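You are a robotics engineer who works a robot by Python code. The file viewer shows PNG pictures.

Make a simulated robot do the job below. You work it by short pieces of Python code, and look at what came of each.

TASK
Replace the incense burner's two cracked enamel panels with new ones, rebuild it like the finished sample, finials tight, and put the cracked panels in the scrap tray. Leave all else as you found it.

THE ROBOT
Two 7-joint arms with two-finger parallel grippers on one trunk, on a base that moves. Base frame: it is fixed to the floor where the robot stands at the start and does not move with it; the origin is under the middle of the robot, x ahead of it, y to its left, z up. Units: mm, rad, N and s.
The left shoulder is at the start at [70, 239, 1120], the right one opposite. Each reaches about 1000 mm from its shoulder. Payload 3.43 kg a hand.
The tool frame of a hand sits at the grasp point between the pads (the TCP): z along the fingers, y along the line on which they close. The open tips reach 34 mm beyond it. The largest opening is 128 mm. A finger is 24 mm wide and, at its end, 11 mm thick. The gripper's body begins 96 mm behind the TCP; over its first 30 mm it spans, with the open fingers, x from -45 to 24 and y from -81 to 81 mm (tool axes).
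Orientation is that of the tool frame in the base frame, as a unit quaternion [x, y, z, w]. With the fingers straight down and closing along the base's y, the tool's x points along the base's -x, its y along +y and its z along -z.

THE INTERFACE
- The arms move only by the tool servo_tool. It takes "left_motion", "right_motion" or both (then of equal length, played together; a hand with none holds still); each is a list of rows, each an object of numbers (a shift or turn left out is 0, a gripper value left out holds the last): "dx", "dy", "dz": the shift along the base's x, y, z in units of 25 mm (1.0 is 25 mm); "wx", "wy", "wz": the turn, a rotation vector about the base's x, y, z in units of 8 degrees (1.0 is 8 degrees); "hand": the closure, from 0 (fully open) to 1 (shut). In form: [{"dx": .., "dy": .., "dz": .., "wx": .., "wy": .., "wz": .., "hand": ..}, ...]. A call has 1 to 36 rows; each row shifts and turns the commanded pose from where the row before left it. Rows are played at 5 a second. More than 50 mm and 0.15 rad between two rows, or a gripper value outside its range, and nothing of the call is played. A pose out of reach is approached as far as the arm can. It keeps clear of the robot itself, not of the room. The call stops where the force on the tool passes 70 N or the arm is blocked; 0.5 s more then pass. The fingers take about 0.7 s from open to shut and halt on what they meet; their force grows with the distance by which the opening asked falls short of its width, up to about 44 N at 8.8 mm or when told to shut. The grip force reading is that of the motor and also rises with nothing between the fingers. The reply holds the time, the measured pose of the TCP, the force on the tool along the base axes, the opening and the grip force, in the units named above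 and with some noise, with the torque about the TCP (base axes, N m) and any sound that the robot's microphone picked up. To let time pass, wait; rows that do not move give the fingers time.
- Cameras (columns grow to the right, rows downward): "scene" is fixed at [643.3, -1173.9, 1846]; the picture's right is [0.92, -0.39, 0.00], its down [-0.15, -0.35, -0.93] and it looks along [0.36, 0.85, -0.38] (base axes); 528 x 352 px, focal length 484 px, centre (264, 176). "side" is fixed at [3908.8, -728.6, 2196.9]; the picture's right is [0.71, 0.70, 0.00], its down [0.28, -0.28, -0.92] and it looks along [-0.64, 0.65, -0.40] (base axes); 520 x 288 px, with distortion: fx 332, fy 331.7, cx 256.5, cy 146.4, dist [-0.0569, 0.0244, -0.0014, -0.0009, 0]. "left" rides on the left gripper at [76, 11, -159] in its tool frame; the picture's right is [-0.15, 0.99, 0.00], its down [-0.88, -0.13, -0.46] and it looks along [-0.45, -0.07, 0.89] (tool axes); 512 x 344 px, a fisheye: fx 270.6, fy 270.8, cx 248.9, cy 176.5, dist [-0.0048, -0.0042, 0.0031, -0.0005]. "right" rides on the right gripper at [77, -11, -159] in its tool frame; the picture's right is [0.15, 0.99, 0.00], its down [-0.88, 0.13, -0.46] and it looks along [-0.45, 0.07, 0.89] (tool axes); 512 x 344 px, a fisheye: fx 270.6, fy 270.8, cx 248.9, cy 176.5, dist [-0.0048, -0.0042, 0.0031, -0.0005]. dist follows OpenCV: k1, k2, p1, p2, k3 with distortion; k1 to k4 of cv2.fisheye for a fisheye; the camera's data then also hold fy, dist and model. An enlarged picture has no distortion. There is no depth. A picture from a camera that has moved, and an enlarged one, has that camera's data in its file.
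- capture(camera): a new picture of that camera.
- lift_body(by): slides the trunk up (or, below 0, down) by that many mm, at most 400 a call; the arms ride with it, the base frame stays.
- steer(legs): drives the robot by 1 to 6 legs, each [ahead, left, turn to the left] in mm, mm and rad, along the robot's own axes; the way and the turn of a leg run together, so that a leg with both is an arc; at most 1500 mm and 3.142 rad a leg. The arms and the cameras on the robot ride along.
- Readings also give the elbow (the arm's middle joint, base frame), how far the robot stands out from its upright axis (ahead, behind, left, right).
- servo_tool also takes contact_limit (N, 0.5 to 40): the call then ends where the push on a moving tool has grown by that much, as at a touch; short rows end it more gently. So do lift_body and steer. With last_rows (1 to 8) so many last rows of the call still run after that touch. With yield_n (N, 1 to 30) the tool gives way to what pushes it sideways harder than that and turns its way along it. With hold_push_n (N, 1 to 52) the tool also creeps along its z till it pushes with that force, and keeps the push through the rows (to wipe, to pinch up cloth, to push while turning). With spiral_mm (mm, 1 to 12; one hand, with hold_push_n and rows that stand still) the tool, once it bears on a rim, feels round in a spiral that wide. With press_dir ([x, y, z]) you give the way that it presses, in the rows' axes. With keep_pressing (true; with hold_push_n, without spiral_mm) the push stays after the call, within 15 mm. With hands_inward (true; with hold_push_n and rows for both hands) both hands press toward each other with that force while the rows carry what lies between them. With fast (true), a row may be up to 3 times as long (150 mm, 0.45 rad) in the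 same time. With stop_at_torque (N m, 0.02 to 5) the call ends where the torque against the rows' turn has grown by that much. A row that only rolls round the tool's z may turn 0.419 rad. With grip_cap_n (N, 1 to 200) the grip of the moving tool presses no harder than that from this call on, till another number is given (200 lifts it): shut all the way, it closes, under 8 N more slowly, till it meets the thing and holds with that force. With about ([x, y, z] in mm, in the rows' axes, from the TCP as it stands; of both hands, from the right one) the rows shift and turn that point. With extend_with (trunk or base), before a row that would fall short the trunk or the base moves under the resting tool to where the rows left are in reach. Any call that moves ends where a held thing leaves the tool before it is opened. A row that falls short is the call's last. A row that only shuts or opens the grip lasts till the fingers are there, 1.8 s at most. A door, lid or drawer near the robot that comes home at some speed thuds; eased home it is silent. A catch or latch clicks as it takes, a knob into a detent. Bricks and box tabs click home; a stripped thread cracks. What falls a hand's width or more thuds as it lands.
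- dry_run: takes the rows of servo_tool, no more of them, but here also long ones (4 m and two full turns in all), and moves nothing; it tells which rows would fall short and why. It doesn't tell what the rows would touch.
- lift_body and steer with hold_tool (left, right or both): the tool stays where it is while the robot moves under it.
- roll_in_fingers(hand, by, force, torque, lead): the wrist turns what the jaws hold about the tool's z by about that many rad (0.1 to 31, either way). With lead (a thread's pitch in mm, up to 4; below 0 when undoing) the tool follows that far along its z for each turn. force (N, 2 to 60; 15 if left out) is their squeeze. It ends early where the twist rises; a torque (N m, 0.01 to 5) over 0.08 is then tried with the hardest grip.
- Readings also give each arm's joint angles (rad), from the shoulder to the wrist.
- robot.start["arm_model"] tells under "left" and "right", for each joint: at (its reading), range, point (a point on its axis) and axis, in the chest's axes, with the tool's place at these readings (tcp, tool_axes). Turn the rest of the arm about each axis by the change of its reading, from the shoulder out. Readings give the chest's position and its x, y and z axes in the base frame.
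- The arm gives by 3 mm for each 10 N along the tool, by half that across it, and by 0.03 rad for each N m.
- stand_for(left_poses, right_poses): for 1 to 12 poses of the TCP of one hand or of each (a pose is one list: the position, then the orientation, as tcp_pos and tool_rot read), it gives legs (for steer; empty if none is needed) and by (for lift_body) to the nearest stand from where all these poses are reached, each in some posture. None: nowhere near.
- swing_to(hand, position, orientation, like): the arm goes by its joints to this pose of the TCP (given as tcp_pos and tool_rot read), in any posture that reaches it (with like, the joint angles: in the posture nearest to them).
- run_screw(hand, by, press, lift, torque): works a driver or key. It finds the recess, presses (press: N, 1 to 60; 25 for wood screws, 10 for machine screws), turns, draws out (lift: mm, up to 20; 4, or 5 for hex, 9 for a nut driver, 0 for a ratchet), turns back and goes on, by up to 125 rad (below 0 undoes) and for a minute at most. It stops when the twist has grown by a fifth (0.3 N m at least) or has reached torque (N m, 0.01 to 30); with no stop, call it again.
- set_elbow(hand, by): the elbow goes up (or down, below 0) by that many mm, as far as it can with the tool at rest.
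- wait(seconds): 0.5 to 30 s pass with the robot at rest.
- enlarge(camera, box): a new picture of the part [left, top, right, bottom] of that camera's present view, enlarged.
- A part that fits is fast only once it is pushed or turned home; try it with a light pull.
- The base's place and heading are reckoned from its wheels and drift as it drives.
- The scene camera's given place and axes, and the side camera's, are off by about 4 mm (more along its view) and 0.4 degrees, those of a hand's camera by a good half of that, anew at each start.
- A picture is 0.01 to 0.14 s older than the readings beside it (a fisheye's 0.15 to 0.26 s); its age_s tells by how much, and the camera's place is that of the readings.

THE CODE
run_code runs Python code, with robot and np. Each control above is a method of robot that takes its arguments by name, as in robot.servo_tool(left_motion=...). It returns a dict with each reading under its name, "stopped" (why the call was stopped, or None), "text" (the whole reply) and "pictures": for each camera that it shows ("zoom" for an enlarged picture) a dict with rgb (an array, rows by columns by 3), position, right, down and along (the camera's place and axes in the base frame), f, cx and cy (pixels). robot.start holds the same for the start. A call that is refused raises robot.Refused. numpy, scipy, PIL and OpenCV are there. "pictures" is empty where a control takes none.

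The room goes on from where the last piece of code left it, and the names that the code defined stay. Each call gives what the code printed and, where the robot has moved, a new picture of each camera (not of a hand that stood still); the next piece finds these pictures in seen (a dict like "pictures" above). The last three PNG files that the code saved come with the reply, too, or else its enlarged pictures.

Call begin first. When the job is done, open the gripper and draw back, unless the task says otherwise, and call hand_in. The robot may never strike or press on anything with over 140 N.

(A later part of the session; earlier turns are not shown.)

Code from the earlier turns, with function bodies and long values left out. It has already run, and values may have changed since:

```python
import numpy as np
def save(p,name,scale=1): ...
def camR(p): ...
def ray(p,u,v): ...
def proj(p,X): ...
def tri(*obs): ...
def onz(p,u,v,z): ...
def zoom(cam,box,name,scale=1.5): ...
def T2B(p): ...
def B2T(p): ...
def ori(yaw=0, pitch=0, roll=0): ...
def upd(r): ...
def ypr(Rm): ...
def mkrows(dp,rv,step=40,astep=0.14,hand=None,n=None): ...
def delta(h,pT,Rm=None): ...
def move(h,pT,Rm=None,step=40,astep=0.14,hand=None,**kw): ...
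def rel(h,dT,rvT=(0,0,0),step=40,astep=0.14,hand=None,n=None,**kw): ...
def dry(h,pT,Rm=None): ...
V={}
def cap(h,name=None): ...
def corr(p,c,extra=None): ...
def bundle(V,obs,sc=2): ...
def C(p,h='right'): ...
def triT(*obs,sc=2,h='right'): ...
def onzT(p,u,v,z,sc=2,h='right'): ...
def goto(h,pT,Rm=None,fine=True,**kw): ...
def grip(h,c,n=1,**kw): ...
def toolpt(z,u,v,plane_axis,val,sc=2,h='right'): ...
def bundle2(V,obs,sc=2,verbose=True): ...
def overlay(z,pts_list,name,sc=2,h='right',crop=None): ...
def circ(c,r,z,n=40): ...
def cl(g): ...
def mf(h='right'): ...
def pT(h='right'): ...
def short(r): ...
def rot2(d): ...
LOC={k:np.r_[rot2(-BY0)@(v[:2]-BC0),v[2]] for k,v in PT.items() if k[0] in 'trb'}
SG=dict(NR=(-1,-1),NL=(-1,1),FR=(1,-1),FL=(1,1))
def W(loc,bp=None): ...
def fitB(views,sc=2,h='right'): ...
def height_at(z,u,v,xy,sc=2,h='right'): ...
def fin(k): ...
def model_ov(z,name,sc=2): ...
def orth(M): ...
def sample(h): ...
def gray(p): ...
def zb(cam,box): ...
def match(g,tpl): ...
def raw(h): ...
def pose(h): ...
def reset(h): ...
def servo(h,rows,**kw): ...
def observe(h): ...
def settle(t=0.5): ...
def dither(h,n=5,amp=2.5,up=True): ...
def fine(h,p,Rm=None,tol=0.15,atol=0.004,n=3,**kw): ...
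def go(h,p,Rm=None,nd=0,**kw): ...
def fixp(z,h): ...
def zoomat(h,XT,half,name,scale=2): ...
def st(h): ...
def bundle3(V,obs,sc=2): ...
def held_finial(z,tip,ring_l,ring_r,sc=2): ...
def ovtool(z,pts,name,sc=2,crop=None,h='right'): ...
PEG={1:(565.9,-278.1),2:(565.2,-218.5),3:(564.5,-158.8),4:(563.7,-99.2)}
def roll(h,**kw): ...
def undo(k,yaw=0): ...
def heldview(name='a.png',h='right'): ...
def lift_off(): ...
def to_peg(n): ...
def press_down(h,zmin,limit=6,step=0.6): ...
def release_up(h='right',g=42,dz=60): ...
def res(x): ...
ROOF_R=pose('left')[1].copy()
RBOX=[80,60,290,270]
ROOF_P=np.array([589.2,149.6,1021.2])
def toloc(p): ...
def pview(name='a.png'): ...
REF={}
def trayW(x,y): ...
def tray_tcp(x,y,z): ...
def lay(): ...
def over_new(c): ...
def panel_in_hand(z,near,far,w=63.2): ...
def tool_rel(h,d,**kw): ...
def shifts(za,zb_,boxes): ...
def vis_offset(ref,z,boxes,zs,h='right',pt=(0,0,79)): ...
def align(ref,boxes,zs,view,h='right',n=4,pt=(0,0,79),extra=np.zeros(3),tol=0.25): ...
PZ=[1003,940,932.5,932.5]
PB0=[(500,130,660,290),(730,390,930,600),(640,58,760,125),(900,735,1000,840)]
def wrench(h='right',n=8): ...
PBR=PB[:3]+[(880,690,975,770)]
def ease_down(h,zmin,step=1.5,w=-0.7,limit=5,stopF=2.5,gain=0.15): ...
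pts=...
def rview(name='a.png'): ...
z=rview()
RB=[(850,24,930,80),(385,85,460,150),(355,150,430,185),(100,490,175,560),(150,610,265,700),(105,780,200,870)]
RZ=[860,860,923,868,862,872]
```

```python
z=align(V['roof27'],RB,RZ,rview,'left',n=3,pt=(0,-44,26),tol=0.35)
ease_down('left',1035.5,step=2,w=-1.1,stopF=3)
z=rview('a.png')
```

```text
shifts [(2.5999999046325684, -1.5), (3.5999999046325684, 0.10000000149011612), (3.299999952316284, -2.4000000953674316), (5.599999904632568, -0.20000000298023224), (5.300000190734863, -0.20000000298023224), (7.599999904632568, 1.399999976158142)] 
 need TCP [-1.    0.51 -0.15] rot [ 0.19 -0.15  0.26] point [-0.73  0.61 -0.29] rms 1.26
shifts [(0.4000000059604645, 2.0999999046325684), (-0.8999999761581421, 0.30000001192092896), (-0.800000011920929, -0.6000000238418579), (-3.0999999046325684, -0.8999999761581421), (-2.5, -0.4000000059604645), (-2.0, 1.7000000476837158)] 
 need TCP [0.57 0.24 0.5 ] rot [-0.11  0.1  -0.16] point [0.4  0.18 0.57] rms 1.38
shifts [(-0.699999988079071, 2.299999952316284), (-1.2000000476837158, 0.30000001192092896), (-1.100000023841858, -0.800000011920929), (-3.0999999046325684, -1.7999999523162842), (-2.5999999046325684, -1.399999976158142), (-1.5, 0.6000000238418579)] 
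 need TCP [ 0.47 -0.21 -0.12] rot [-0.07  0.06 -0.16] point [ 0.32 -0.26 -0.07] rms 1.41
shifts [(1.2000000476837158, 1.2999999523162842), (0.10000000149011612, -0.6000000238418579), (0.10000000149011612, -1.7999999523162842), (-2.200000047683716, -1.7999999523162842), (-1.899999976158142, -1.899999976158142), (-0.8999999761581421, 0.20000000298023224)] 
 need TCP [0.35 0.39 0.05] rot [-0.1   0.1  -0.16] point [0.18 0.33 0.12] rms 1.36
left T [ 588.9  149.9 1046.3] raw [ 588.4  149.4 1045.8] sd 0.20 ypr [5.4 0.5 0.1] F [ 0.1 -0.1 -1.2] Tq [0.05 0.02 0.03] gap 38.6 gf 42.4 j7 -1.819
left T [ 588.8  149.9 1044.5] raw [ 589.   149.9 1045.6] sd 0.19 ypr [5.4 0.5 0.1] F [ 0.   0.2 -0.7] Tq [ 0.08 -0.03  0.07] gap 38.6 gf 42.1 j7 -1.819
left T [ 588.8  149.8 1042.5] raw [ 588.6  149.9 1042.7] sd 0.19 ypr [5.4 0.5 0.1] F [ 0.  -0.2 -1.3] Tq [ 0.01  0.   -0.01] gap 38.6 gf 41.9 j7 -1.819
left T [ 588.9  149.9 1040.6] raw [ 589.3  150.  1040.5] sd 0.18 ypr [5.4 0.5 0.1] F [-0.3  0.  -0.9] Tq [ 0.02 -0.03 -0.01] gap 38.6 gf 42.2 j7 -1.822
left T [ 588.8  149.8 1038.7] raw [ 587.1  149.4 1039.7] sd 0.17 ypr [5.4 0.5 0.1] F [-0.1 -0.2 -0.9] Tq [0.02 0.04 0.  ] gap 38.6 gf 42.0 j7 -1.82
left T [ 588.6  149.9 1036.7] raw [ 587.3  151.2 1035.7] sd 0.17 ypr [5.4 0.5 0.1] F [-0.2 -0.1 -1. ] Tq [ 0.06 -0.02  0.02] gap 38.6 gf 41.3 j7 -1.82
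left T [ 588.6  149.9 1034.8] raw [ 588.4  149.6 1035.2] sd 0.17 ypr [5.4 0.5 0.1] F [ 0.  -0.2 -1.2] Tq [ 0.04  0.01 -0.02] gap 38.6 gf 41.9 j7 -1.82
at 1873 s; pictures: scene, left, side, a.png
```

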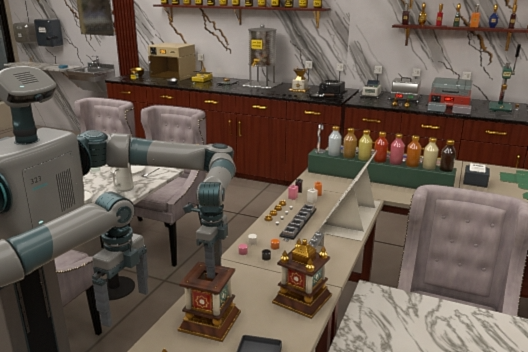

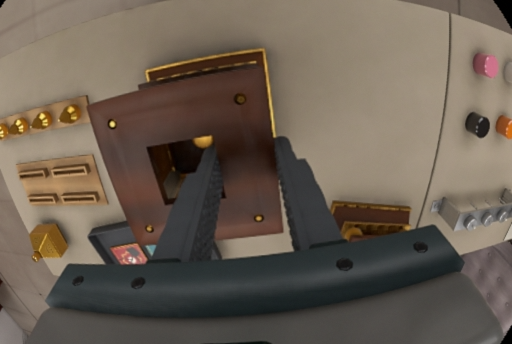

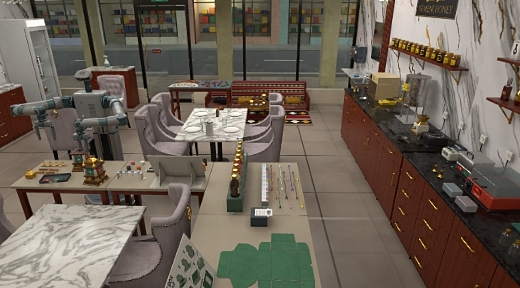

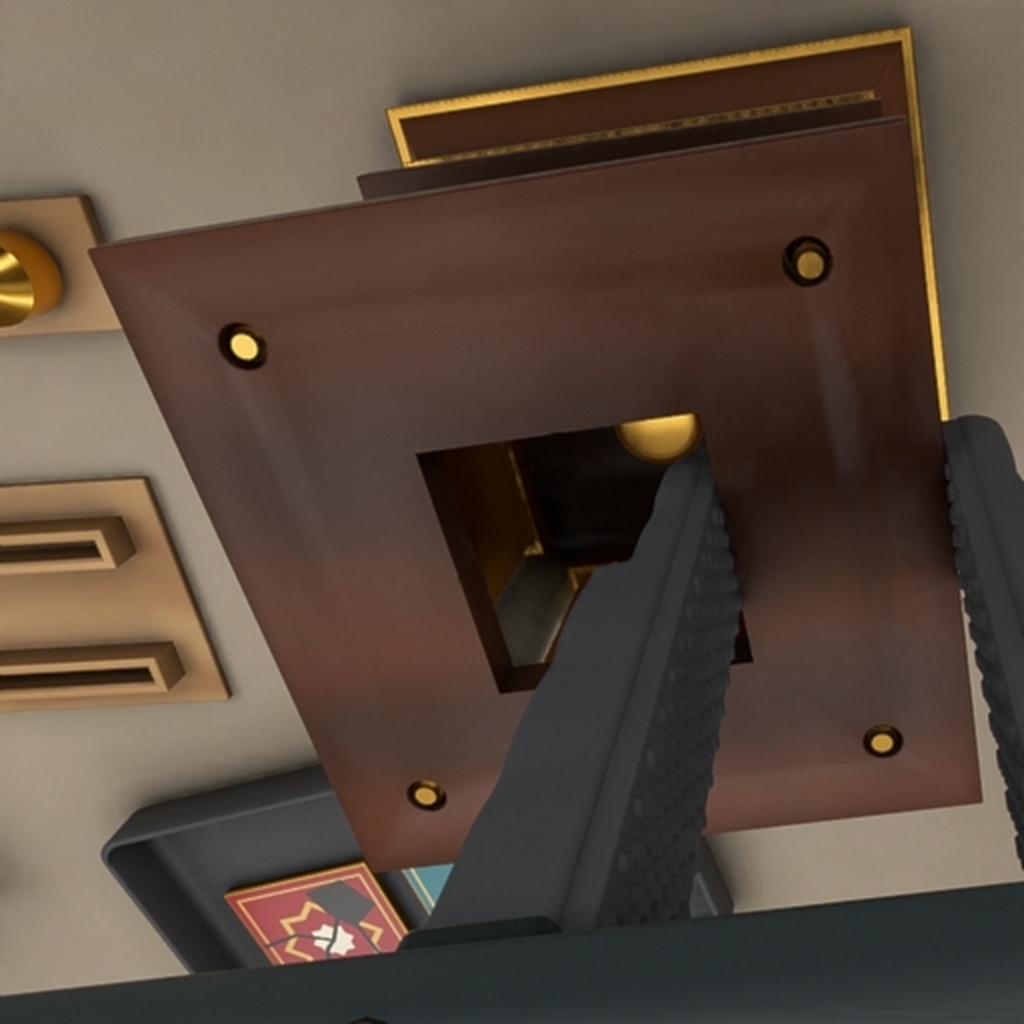

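```python
rel('left',[0.2,0.1,0],[0,0.2,0]); settle()
ease_down('left',1017,step=1.6,w=-1.1,stopF=3)
z=rview('a.png'); print(shifts(V['roof0'],z,[(170,345,225,392),(778,250,830,300),(380,815,425,856),(860,765,902,800)]))
if pT('left')[2]<1023:
    rel('left',[0,0,0.7]); servo('left',[dict(hand=cl(g)) for g in np.linspace(42,56,4)]); settle()
    rel('left',[0,0,45],step=3,contact_limit=4); rel('left',[0,0,70],step=15); settle()
    go('left',[520,430,1200],ori(0),hand=0)
z2=zoom('scene',[170,245,250,315],'b.png',2)
```

```text
left T [ 588.9  149.9 1033.1] raw [ 589.   149.5 1032.7] sd 0.17 ypr [5.4 0.5 0.1] F [-0.2  0.  -0.9] Tq [ 0.   -0.03  0.01] gap 38.6 gf 42.6 j7 -1.822
left T [ 588.8  150.  1031.4] raw [ 589.   150.5 1031.1] sd 0.17 ypr [5.4 0.4 0. ] F [-0.2 -0.4 -1.1] Tq [-0.02 -0.04 -0.02] gap 38.6 gf 42.6 j7 -1.827
left T [ 588.9  150.  1029.8] raw [ 588.6  150.2 1030. ] sd 0.17 ypr [5.4 0.4 0. ] F [ 0.4 -0.  -1.1] Tq [ 0.04  0.03 -0.02] gap 38.6 gf 42.3 j7 -1.826
left T [ 588.8  150.  1028.3] raw [ 588.7  150.2 1029.7] sd 0.16 ypr [ 5.4  0.6 -0.3] F [ 0.7 -0.   0.7] Tq [-0.08 -0.13  0.08] gap 38.6 gf 42.5 j7 -1.822
left T [ 588.8  150.  1027.1] raw [ 588.7  149.9 1029.6] sd 0.16 ypr [ 5.4  0.6 -0.3] F [-0.7  1.5  2.6] Tq [ 0.02 -0.03  0.03] gap 38.6 gf 42.4 j7 -1.822
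[(np.float32(24.2), np.float32(-4.8), 0.98), (np.float32(9.2), np.float32(-0.4), 0.9), (np.float32(13.8), np.float32(-14.0), 0.99), (np.float32(3.8), np.float32(-12.8), 0.95)]
at 1883 s; pictures: scene, left, side, a.png, b.png
```

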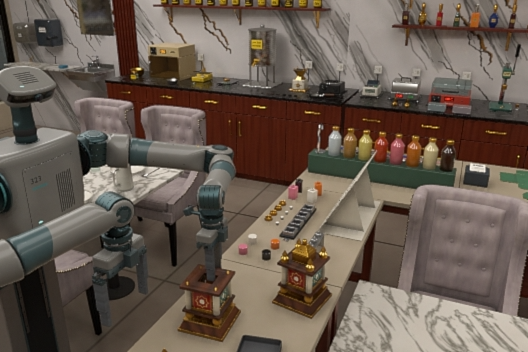

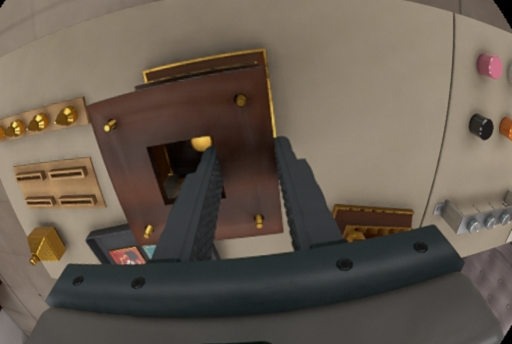

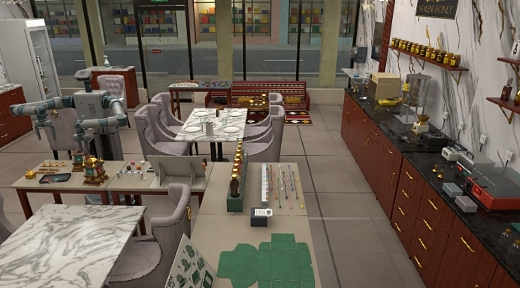

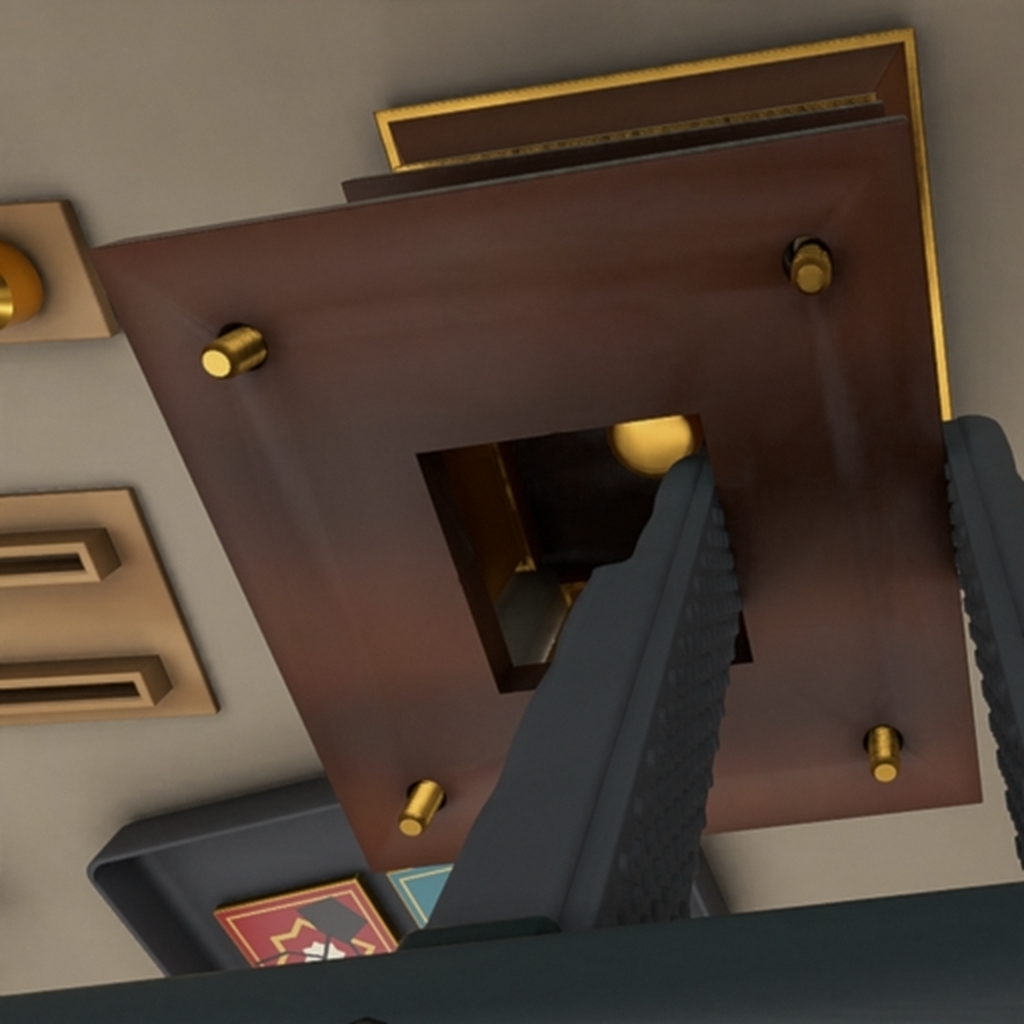

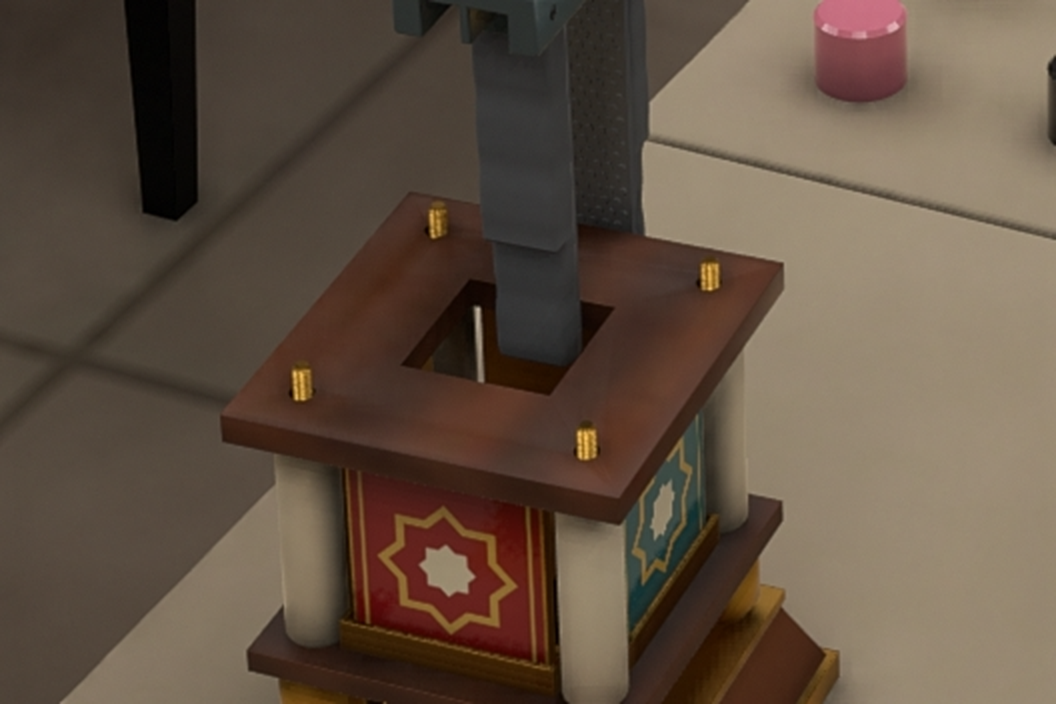

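```python
rel('left',[0,0,2.5]); settle(0.7); st('left')
SB=[(190,338,235,385),(778,248,828,296),(388,805,430,842),(860,750,902,785)]
def stud_off(ref=V['roof1']):
    z=rview('a.png'); sh=np.array([s[:2] for s in shifts(ref,z,SB)],float); print(sh.round(1).tolist()); return z
z=stud_off(); vis_offset(V['roof1'],z,SB,[1019]*4,'left',pt=(0,-44,26))
rel('left',[0.5,0.6,0],[0,0.2,0]); settle(0.7); st('left')
z=stud_off(); vis_offset(V['roof1'],z,SB,[1019]*4,'left',pt=(0,-44,26))
```

```text
left T [ 588.6  150.1 1029.5] raw [ 587.3  149.3 1028.6] sd 0.17 ypr [5.4 0.5 0.1] F [ 0.3  0.2 -0.9] Tq [0.04 0.   0.  ] gap 38.6 gf 41.7 j7 -1.822
[[10.8, -2.4], [6.5, 1.3], [5.7, -6.0], [2.2, -4.0]]
shifts [(10.800000190734863, -2.4000000953674316), (6.5, 1.2999999523162842), (5.699999809265137, -6.0), (2.200000047683716, -4.0)] 
 need TCP [ 0.63  0.69 -1.85] rot [-0.1   0.22 -0.29] point [ 0.3   0.62 -1.79] rms 0.25
left T [ 589.1  150.7 1029.5] raw [ 589.2  150.3 1029. ] sd 0.18 ypr [ 5.3 -0.3  0. ] F [ 0.  -1.  -1.5] Tq [ 0.05  0.05 -0.02] gap 38.6 gf 42.0 j7 -1.834
[[9.3, -9.7], [2.6, -6.2], [3.0, -10.3], [-0.2, -9.0]]
shifts [(9.300000190734863, -9.699999809265137), (2.5999999046325684, -6.199999809265137), (3.0, -10.300000190734863), (-0.20000000298023224, -9.0)] 
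 need TCP [-0.45  0.18 -2.42] rot [ 0.02 -0.29 -0.22] point [-0.48  0.17 -2.42] rms 0.3
at 1886 s; pictures: scene, left, side, a.png
```

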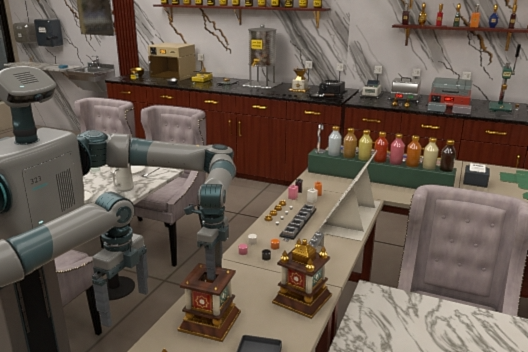

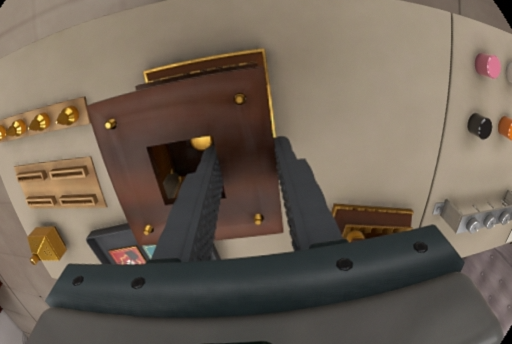

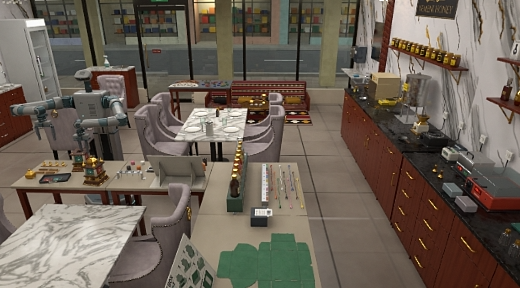

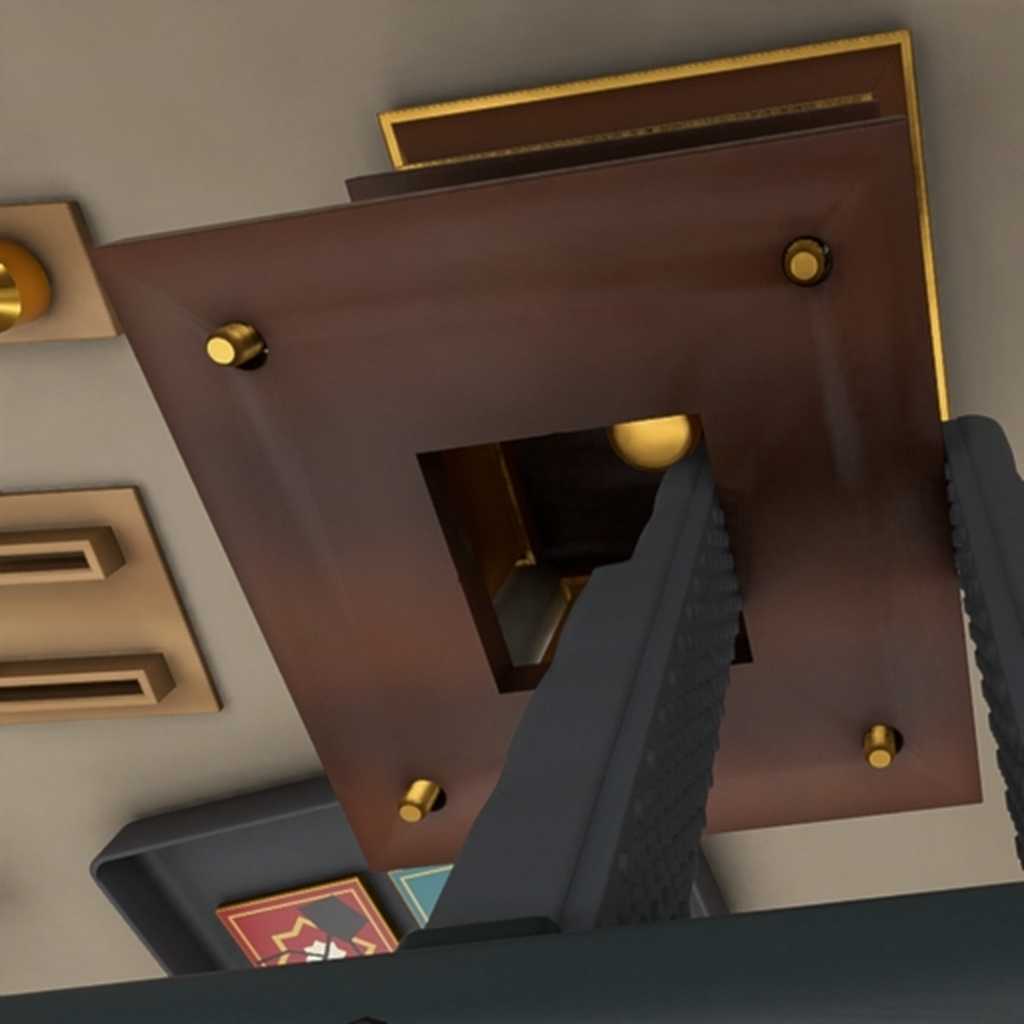

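```python
rel('left',[-0.3,-0.2,0],[0,0,-0.2]); settle(0.7)
ease_down('left',1017,step=1.3,w=-1.1,stopF=3.5)
z=rview('a.png'); SB0=[(170,345,225,392),(778,250,830,300),(380,815,425,856),(860,765,902,800)]; vis_offset(V['roof0'],z,SB0,[1019]*4,'left',pt=(0,-44,26))
z2=zoom('scene',[170,245,250,315],'b.png',2)
```

```text
left T [ 588.9  150.4 1028.2] raw [ 589.1  150.4 1028.8] sd 0.18 ypr [ 5.5 -0.1 -0.1] F [ 0.5 -1.3 -0.9] Tq [ 0.   -0.06 -0.05] gap 38.6 gf 41.8 j7 -1.833
left T [ 589.   150.2 1026.8] raw [ 589.3  149.5 1026.4] sd 0.18 ypr [ 5.3 -0.1 -0. ] F [ 0.1 -1.3 -0.6] Tq [-0.01 -0.07 -0.05] gap 38.6 gf 42.1 j7 -1.834
left T [ 589.2  150.  1025.7] raw [ 590.3  149.7 1026.1] sd 0.18 ypr [ 5.4 -0.1  0.1] F [-0.2 -0.  -1. ] Tq [0.02 0.01 0.  ] gap 38.6 gf 42.0 j7 -1.833
left T [ 589.2  150.  1024.4] raw [ 589.3  150.9 1024.7] sd 0.19 ypr [ 5.4 -0.1  0.1] F [ 0.  -0.2 -1. ] Tq [-0.01 -0.01 -0.03] gap 38.6 gf 42.7 j7 -1.833
left T [ 589.2  150.1 1023.2] raw [ 589.1  151.3 1024.4] sd 0.18 ypr [ 5.4 -0.1  0.1] F [ 0.1 -0.1 -1.2] Tq [0.01 0.02 0.  ] gap 38.6 gf 42.7 j7 -1.833
left T [ 589.2  150.1 1021.9] raw [ 588.8  149.4 1023.5] sd 0.19 ypr [ 5.4 -0.   0. ] F [ 0.1 -0.6 -0.8] Tq [-0.03 -0.04 -0.07] gap 38.6 gf 42.3 j7 -1.836
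left T [ 589.2  150.2 1020.8] raw [ 589.   150.8 1021.1] sd 0.18 ypr [ 5.4 -0.   0. ] F [-0.1 -1.  -0.7] Tq [-0.01 -0.04 -0.05] gap 38.6 gf 42.0 j7 -1.836
left T [ 589.2  150.1 1019.7] raw [ 589.9  150.8 1021.7] sd 0.18 ypr [ 5.4  0.1 -0.2] F [0.5 0.5 2.3] Tq [-0.04 -0.16  0.06] gap 38.6 gf 42.9 j7 -1.831
left T [ 589.2  150.1 1018.4] raw [ 589.7  150.7 1021.7] sd 0.19 ypr [ 5.5  0.1 -0.2] F [1.3 0.4 7. ] Tq [-0.02 -0.18  0.04] gap 38.6 gf 42.3 j7 -1.831
shifts [(4.099999904632568, -1.5), (4.199999809265137, 1.600000023841858), (1.399999976158142, -1.100000023841858), (1.5, 1.0)] 
 need TCP [0.2  0.43 0.09] rot [ 0.14  0.01 -0.21] point [ 0.04  0.47 -0.02] rms 1.1
at 1904 s; pictures: scene, left, side, a.png, b.png
```

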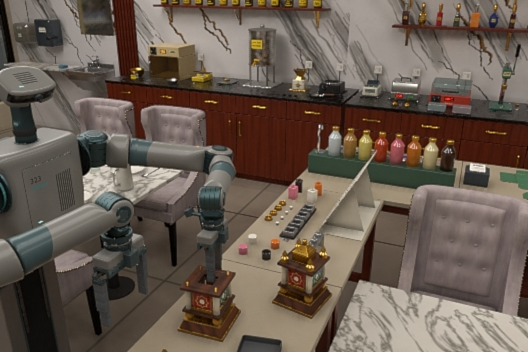

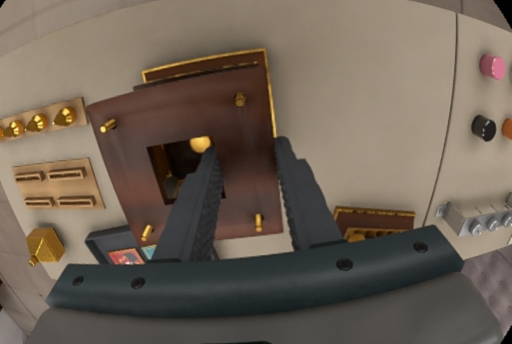

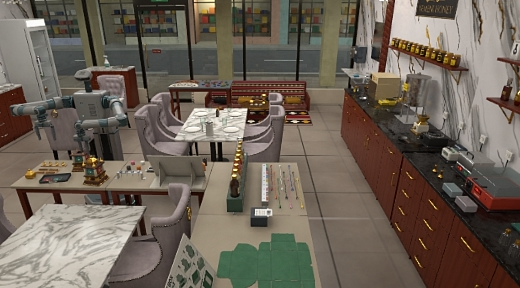

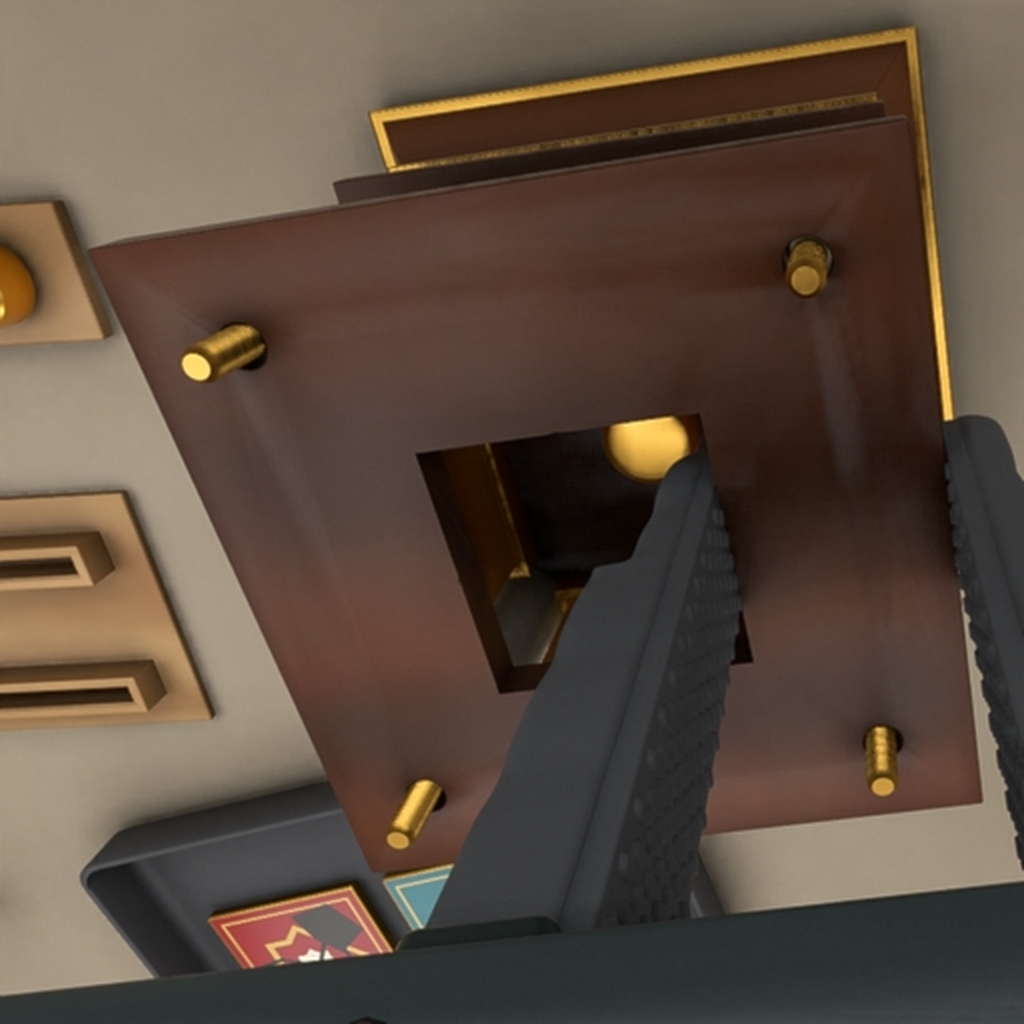

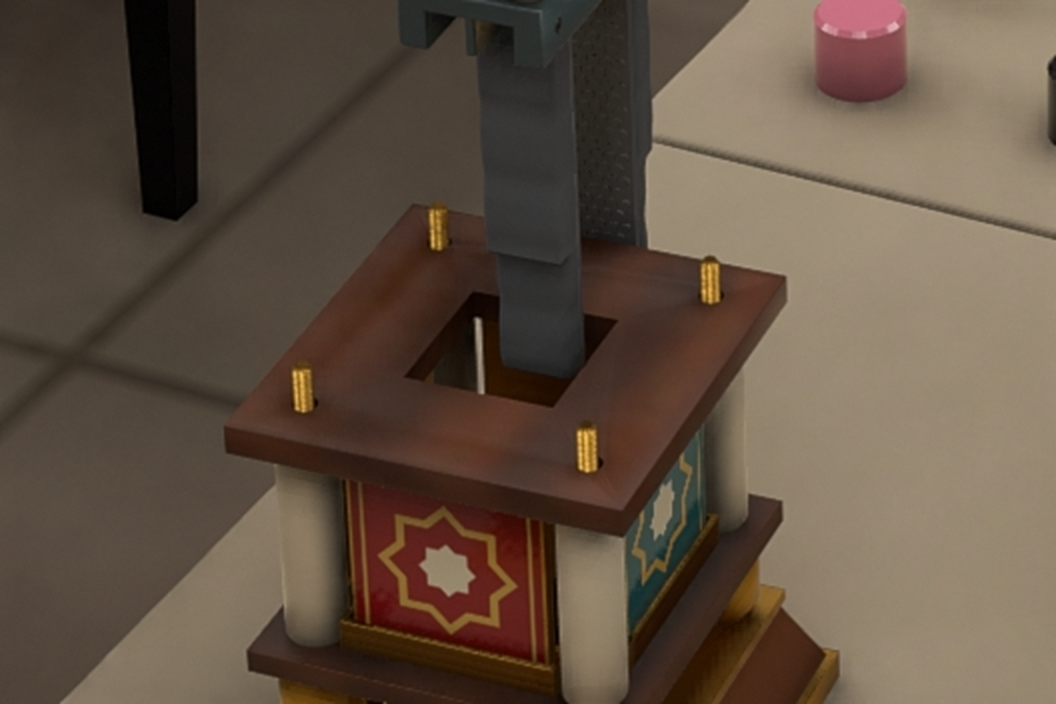

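```python
rel('left',[0,0,2.2],step=1); servo('left',[dict(hand=cl(g)) for g in np.linspace(42,56,4)]); settle(); reset('left'); settle()
rel('left',[0,0,45],step=3,contact_limit=4); rel('left',[0,0,70],step=15); settle()
go('left',[520,440,1230],ori(0),hand=0); st('left')
go('right',[592,105,1110],ori(0),nd=4); V['d0']=zoomat('right',[592,105,1010],85,'a.png')
overlay(V['d0'],[[W(LOC[k]) for k in LOC if k[0] in 'srhb']],'a.png')
def fetch(n):
    go('right',[560,-100,1115],ori(0),hand=cl(42)); go('right',[*PEG[n],1000],ori(0)); go('right',[*PEG[n],945],ori(0),nd=3,step=10)
    go('right',[*PEG[n],893.7],ori(0),step=4,contact_limit=5); st('right'); return heldview('b.png')
zh=fetch(4)
```

```text
left T [ 519.8  439.9 1229.9] raw [ 519.3  440.1 1229.9] sd 0.31 ypr [ 0.1  0.3 -0.1] F [0.1 0.  0. ] Tq [-0.01 -0.01  0.  ] gap 128.2 gf 0.0 j7 -2.421
right T [563.7 -99.2 893.7] raw [564.  -99.4 894.3] sd 0.23 ypr [-0.  -0.1 -0.2] F [ 0.   0.1 -0.3] Tq [0.01 0.   0.  ] gap 42.1 gf 0.1 j7 -1.822
at 1959 s; pictures: scene, right, left, side, a.png, b.png
```

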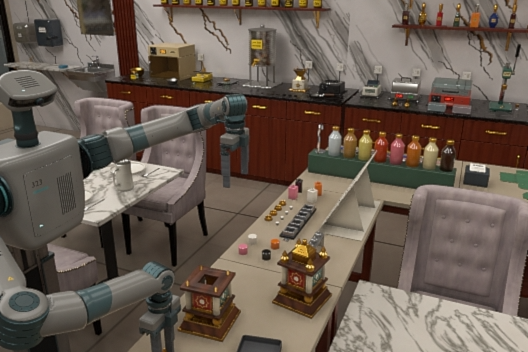

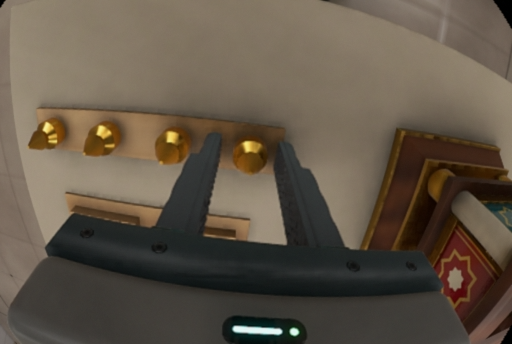

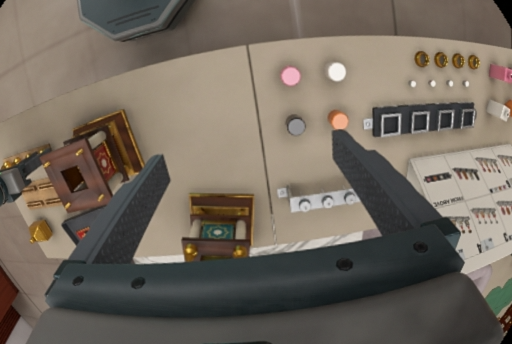

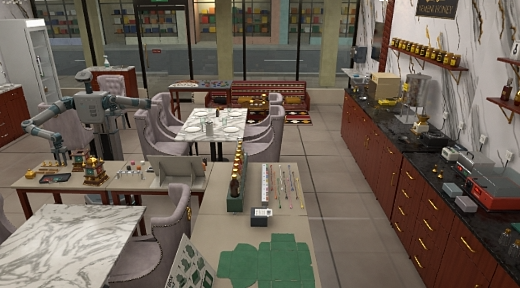

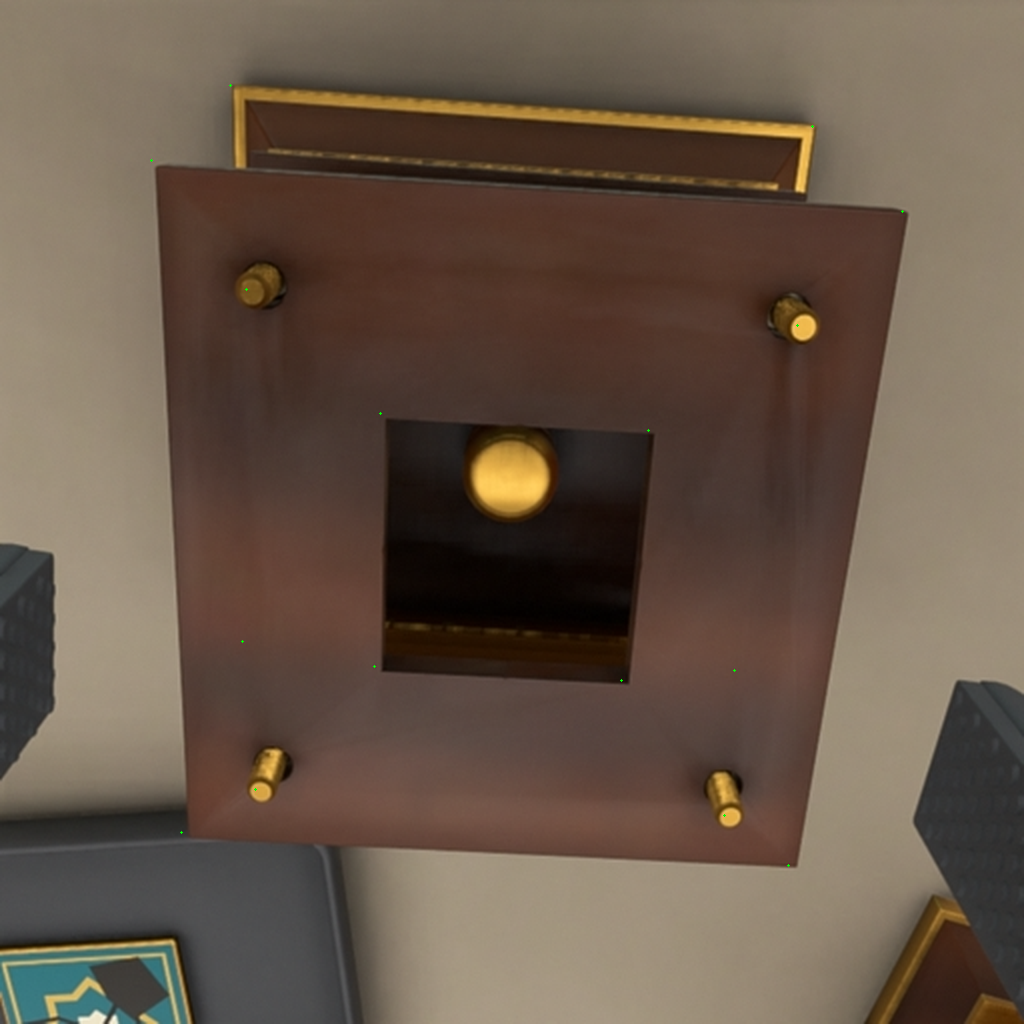

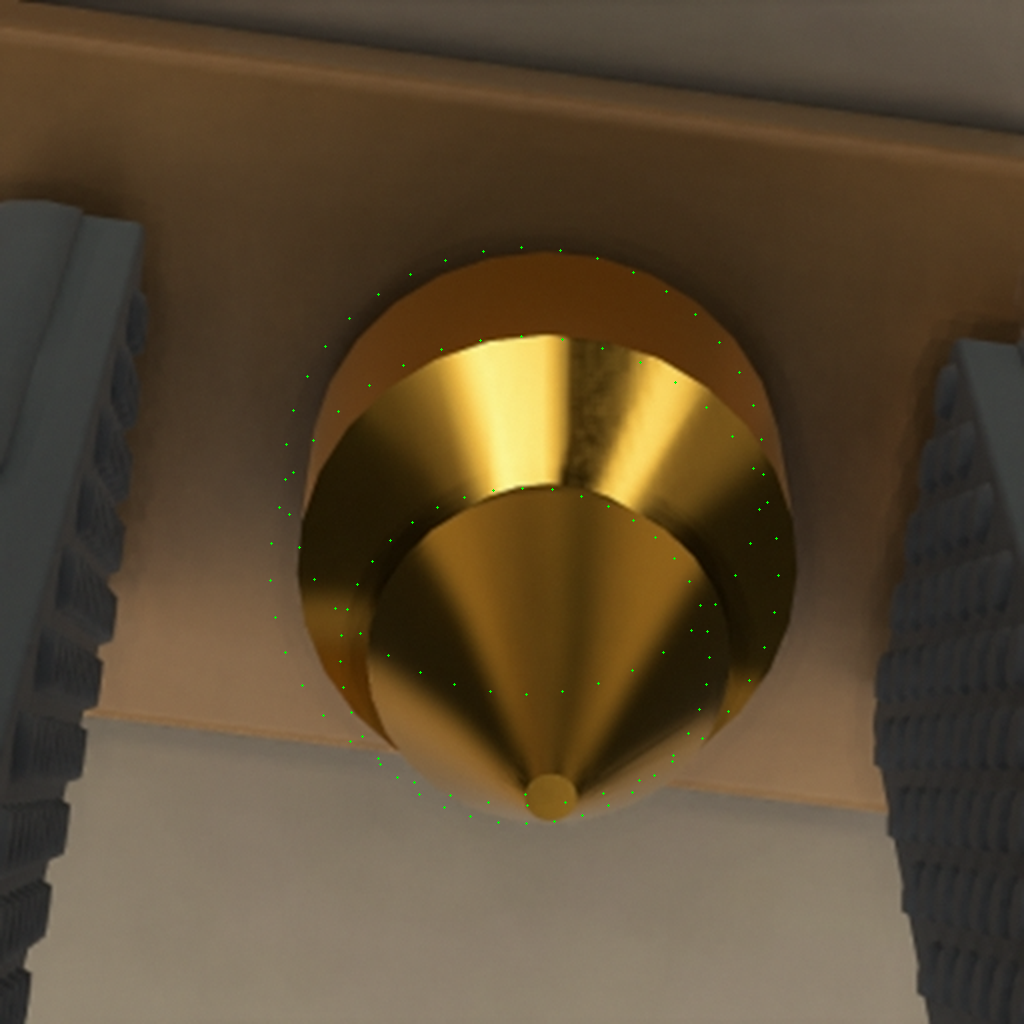

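```python
def pick_up():
    grip('right',1.0,grip_cap_n=40); settle(1); st('right')
    r=rel('right',[0,0,16],step=1.5,contact_limit=6); settle()
    if r['stopped']: st('right'); return False
    rel('right',[0,0,1115-pT()[2]],step=15); settle(); return True
def over_stud(k,yaw=0):
    go('right',[*fin(k),1115],ori(yaw),step=25); go('right',[*fin(k),1064],ori(yaw),step=6,nd=4); st('right')
rel('right',[0,1.2,0]); settle()
if pick_up():
    over_stud('NL'); zh=heldview('a.png'); z=zoomat('right',[*W([-10,10]),1005],110,'b.png')
    overlay(z,[[W(LOC[k]) for k in LOC if k[0] in 'srhb']],'b.png')
    z2=zoom('scene',[185,250,225,280],'c.png',2)
```

```text
right T [563.8 -98.1 894. ] raw [563.9 -98.1 895.2] sd 0.21 ypr [-0.   0.  -0.1] F [-0.9 -0.9 -0.1] Tq [ 0.01  0.04 -0.01] gap 24.8 gf 44.1 j7 -1.819
right T [ 542.6  147.  1064. ] raw [ 542.3  146.9 1063.3] sd 0.20 ypr [-0.   0.1  0.2] F [ 0.1 -0.2 -0.6] Tq [0.01 0.01 0.01] gap 24.8 gf 44.0 j7 -1.597
at 1988 s; pictures: scene, right, side, a.png, b.png, c.png
```

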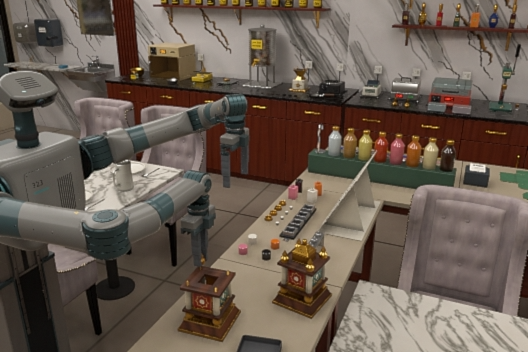

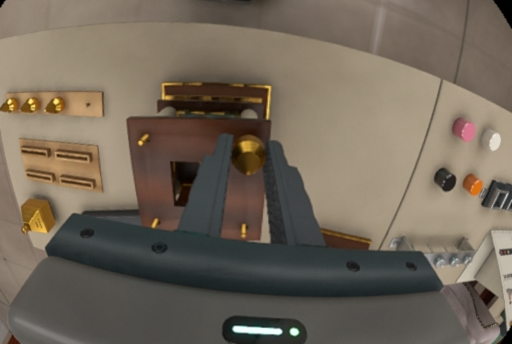

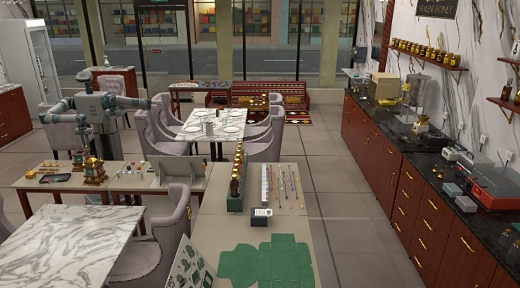

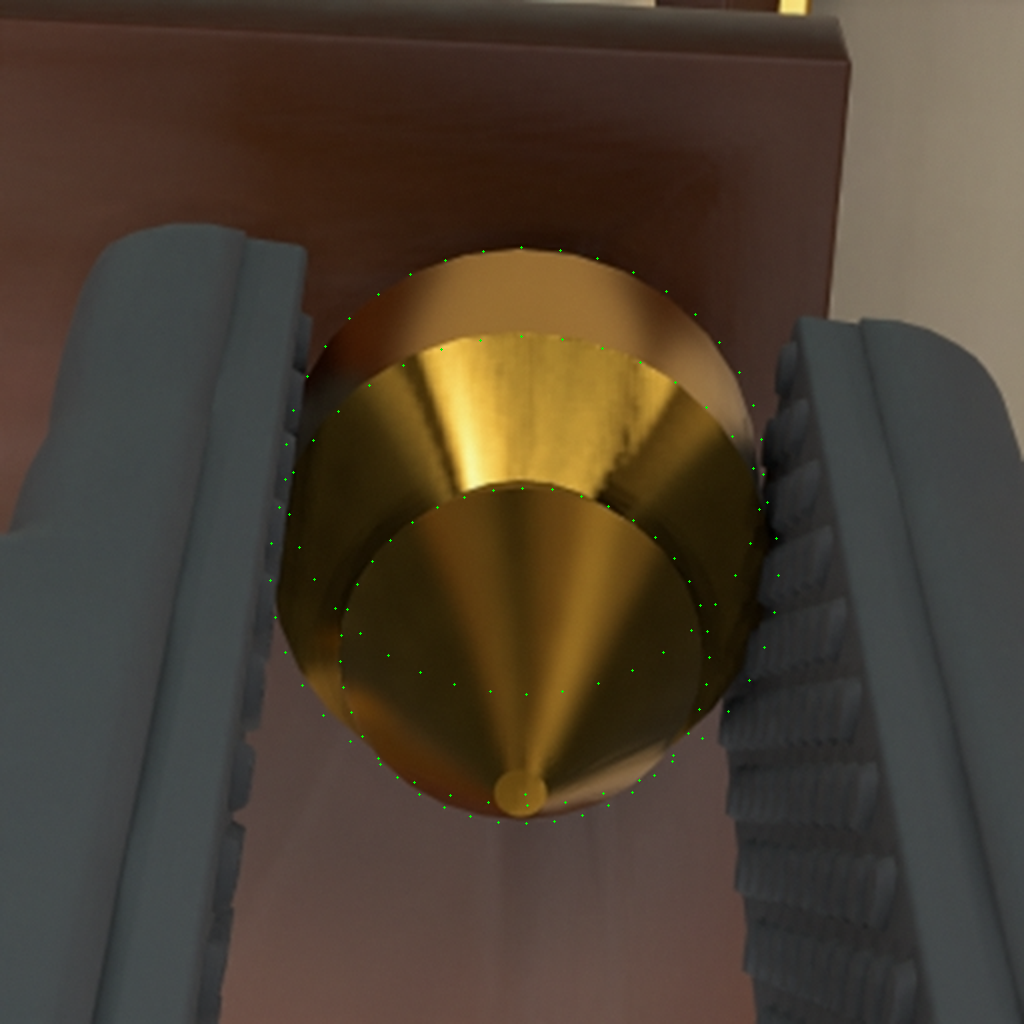

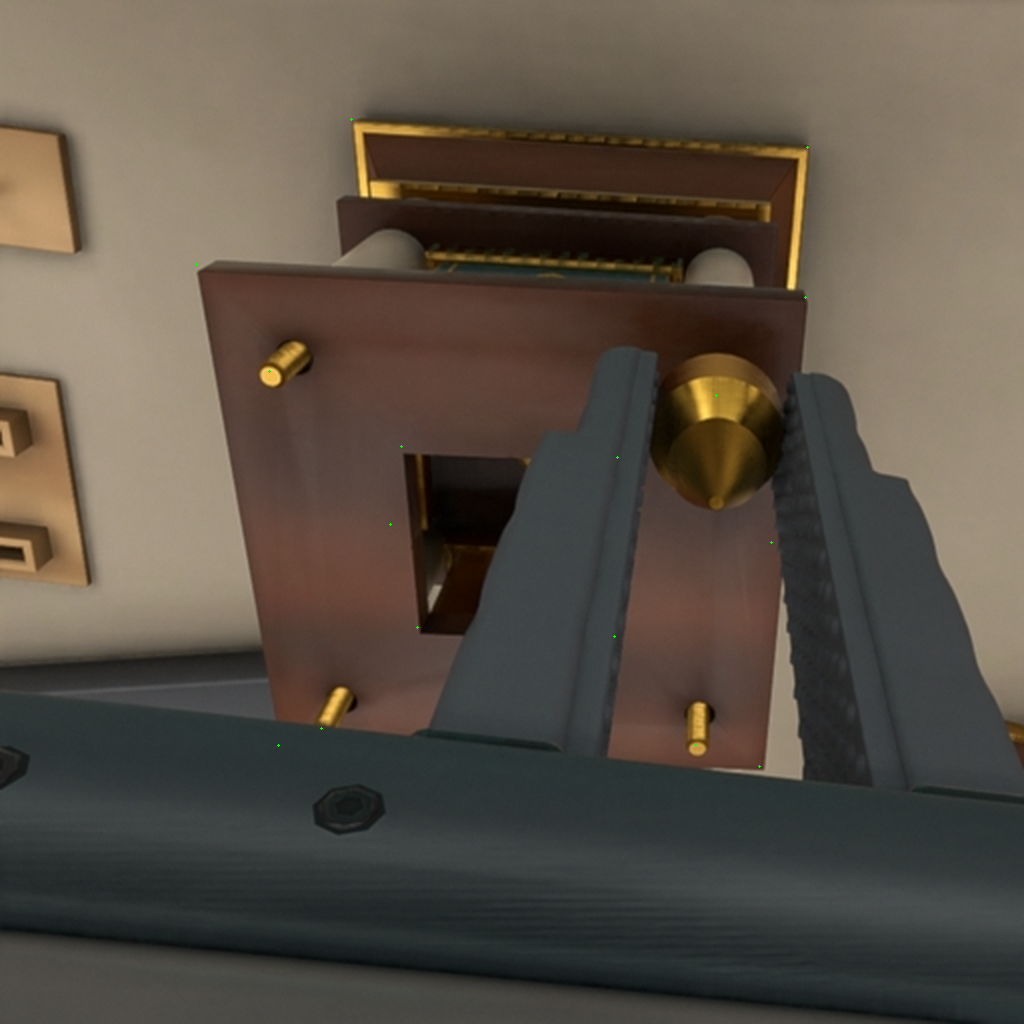

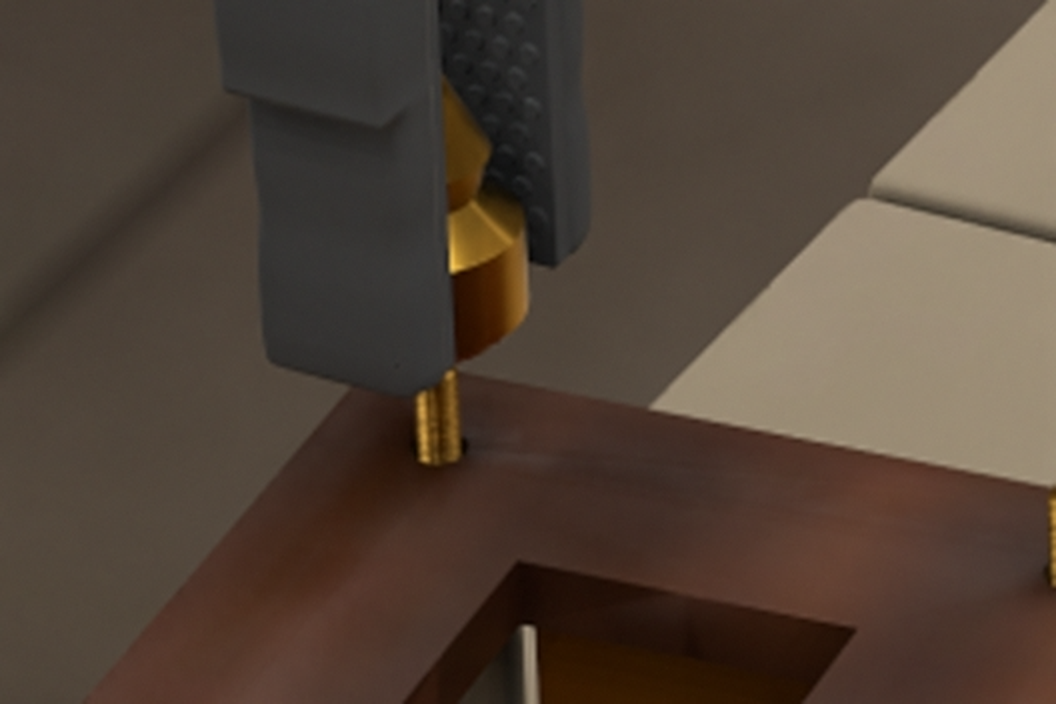

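```python
bp=fitB([(z,dict(sNR=(271,376),sFL=(698,748),bNR=(353,121),bNL=(808,149)))]); d=W(LOC['sNL'],bp)[:2]-pT()[:2]; print(d)
rel('right',[*d,0]); settle()
ease_down('right',1043,step=1.5,w=-0.7,stopF=3)
z2=zoom('scene',[185,250,225,280],'c.png',2)
```

```text
fit [593.1  105.85   5.19] res [ 0.7 -0.5 -1.  -1.4 -0.1  1.5  0.2  0.4]
[0.676 0.365]
right T [ 543.3  147.4 1062.7] raw [ 543.6  147.2 1062.6] sd 0.20 ypr [-0.   0.1  0.2] F [-0.3  0.3 -0.8] Tq [0.01 0.02 0.02] gap 24.8 gf 44.0 j7 -1.6
right T [ 543.4  147.4 1061.1] raw [ 544.3  146.8 1060.1] sd 0.19 ypr [-0.   0.1  0.2] F [ 0.1 -0.1 -0.5] Tq [-0.03  0.03  0.02] gap 24.8 gf 43.4 j7 -1.6
right T [ 543.4  147.4 1059.5] raw [ 543.5  147.7 1058.8] sd 0.18 ypr [-0.   0.1  0.2] F [ 0.1  0.1 -0.9] Tq [0.01 0.01 0.02] gap 24.8 gf 43.9 j7 -1.602
right T [ 543.4  147.3 1058. ] raw [ 542.5  147.4 1057.5] sd 0.18 ypr [-0.   0.1  0.2] F [-0.1  0.2 -0.6] Tq [ 0.02  0.02 -0.04] gap 24.8 gf 44.1 j7 -1.602
right T [ 543.5  147.3 1056.5] raw [ 543.4  146.9 1057.1] sd 0.17 ypr [-0.  -0.   0.1] F [-1.5  0.2 -0.2] Tq [0.02 0.08 0.01] gap 24.8 gf 44.2 j7 -1.604
right T [ 543.3  147.4 1055.2] raw [ 543.5  146.8 1057.1] sd 0.17 ypr [-0.  -0.   0.1] F [-2.5  0.4  2.9] Tq [0.03 0.09 0.  ] gap 24.8 gf 43.8 j7 -1.606
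at 2000 s; pictures: scene, right, side, c.png
```

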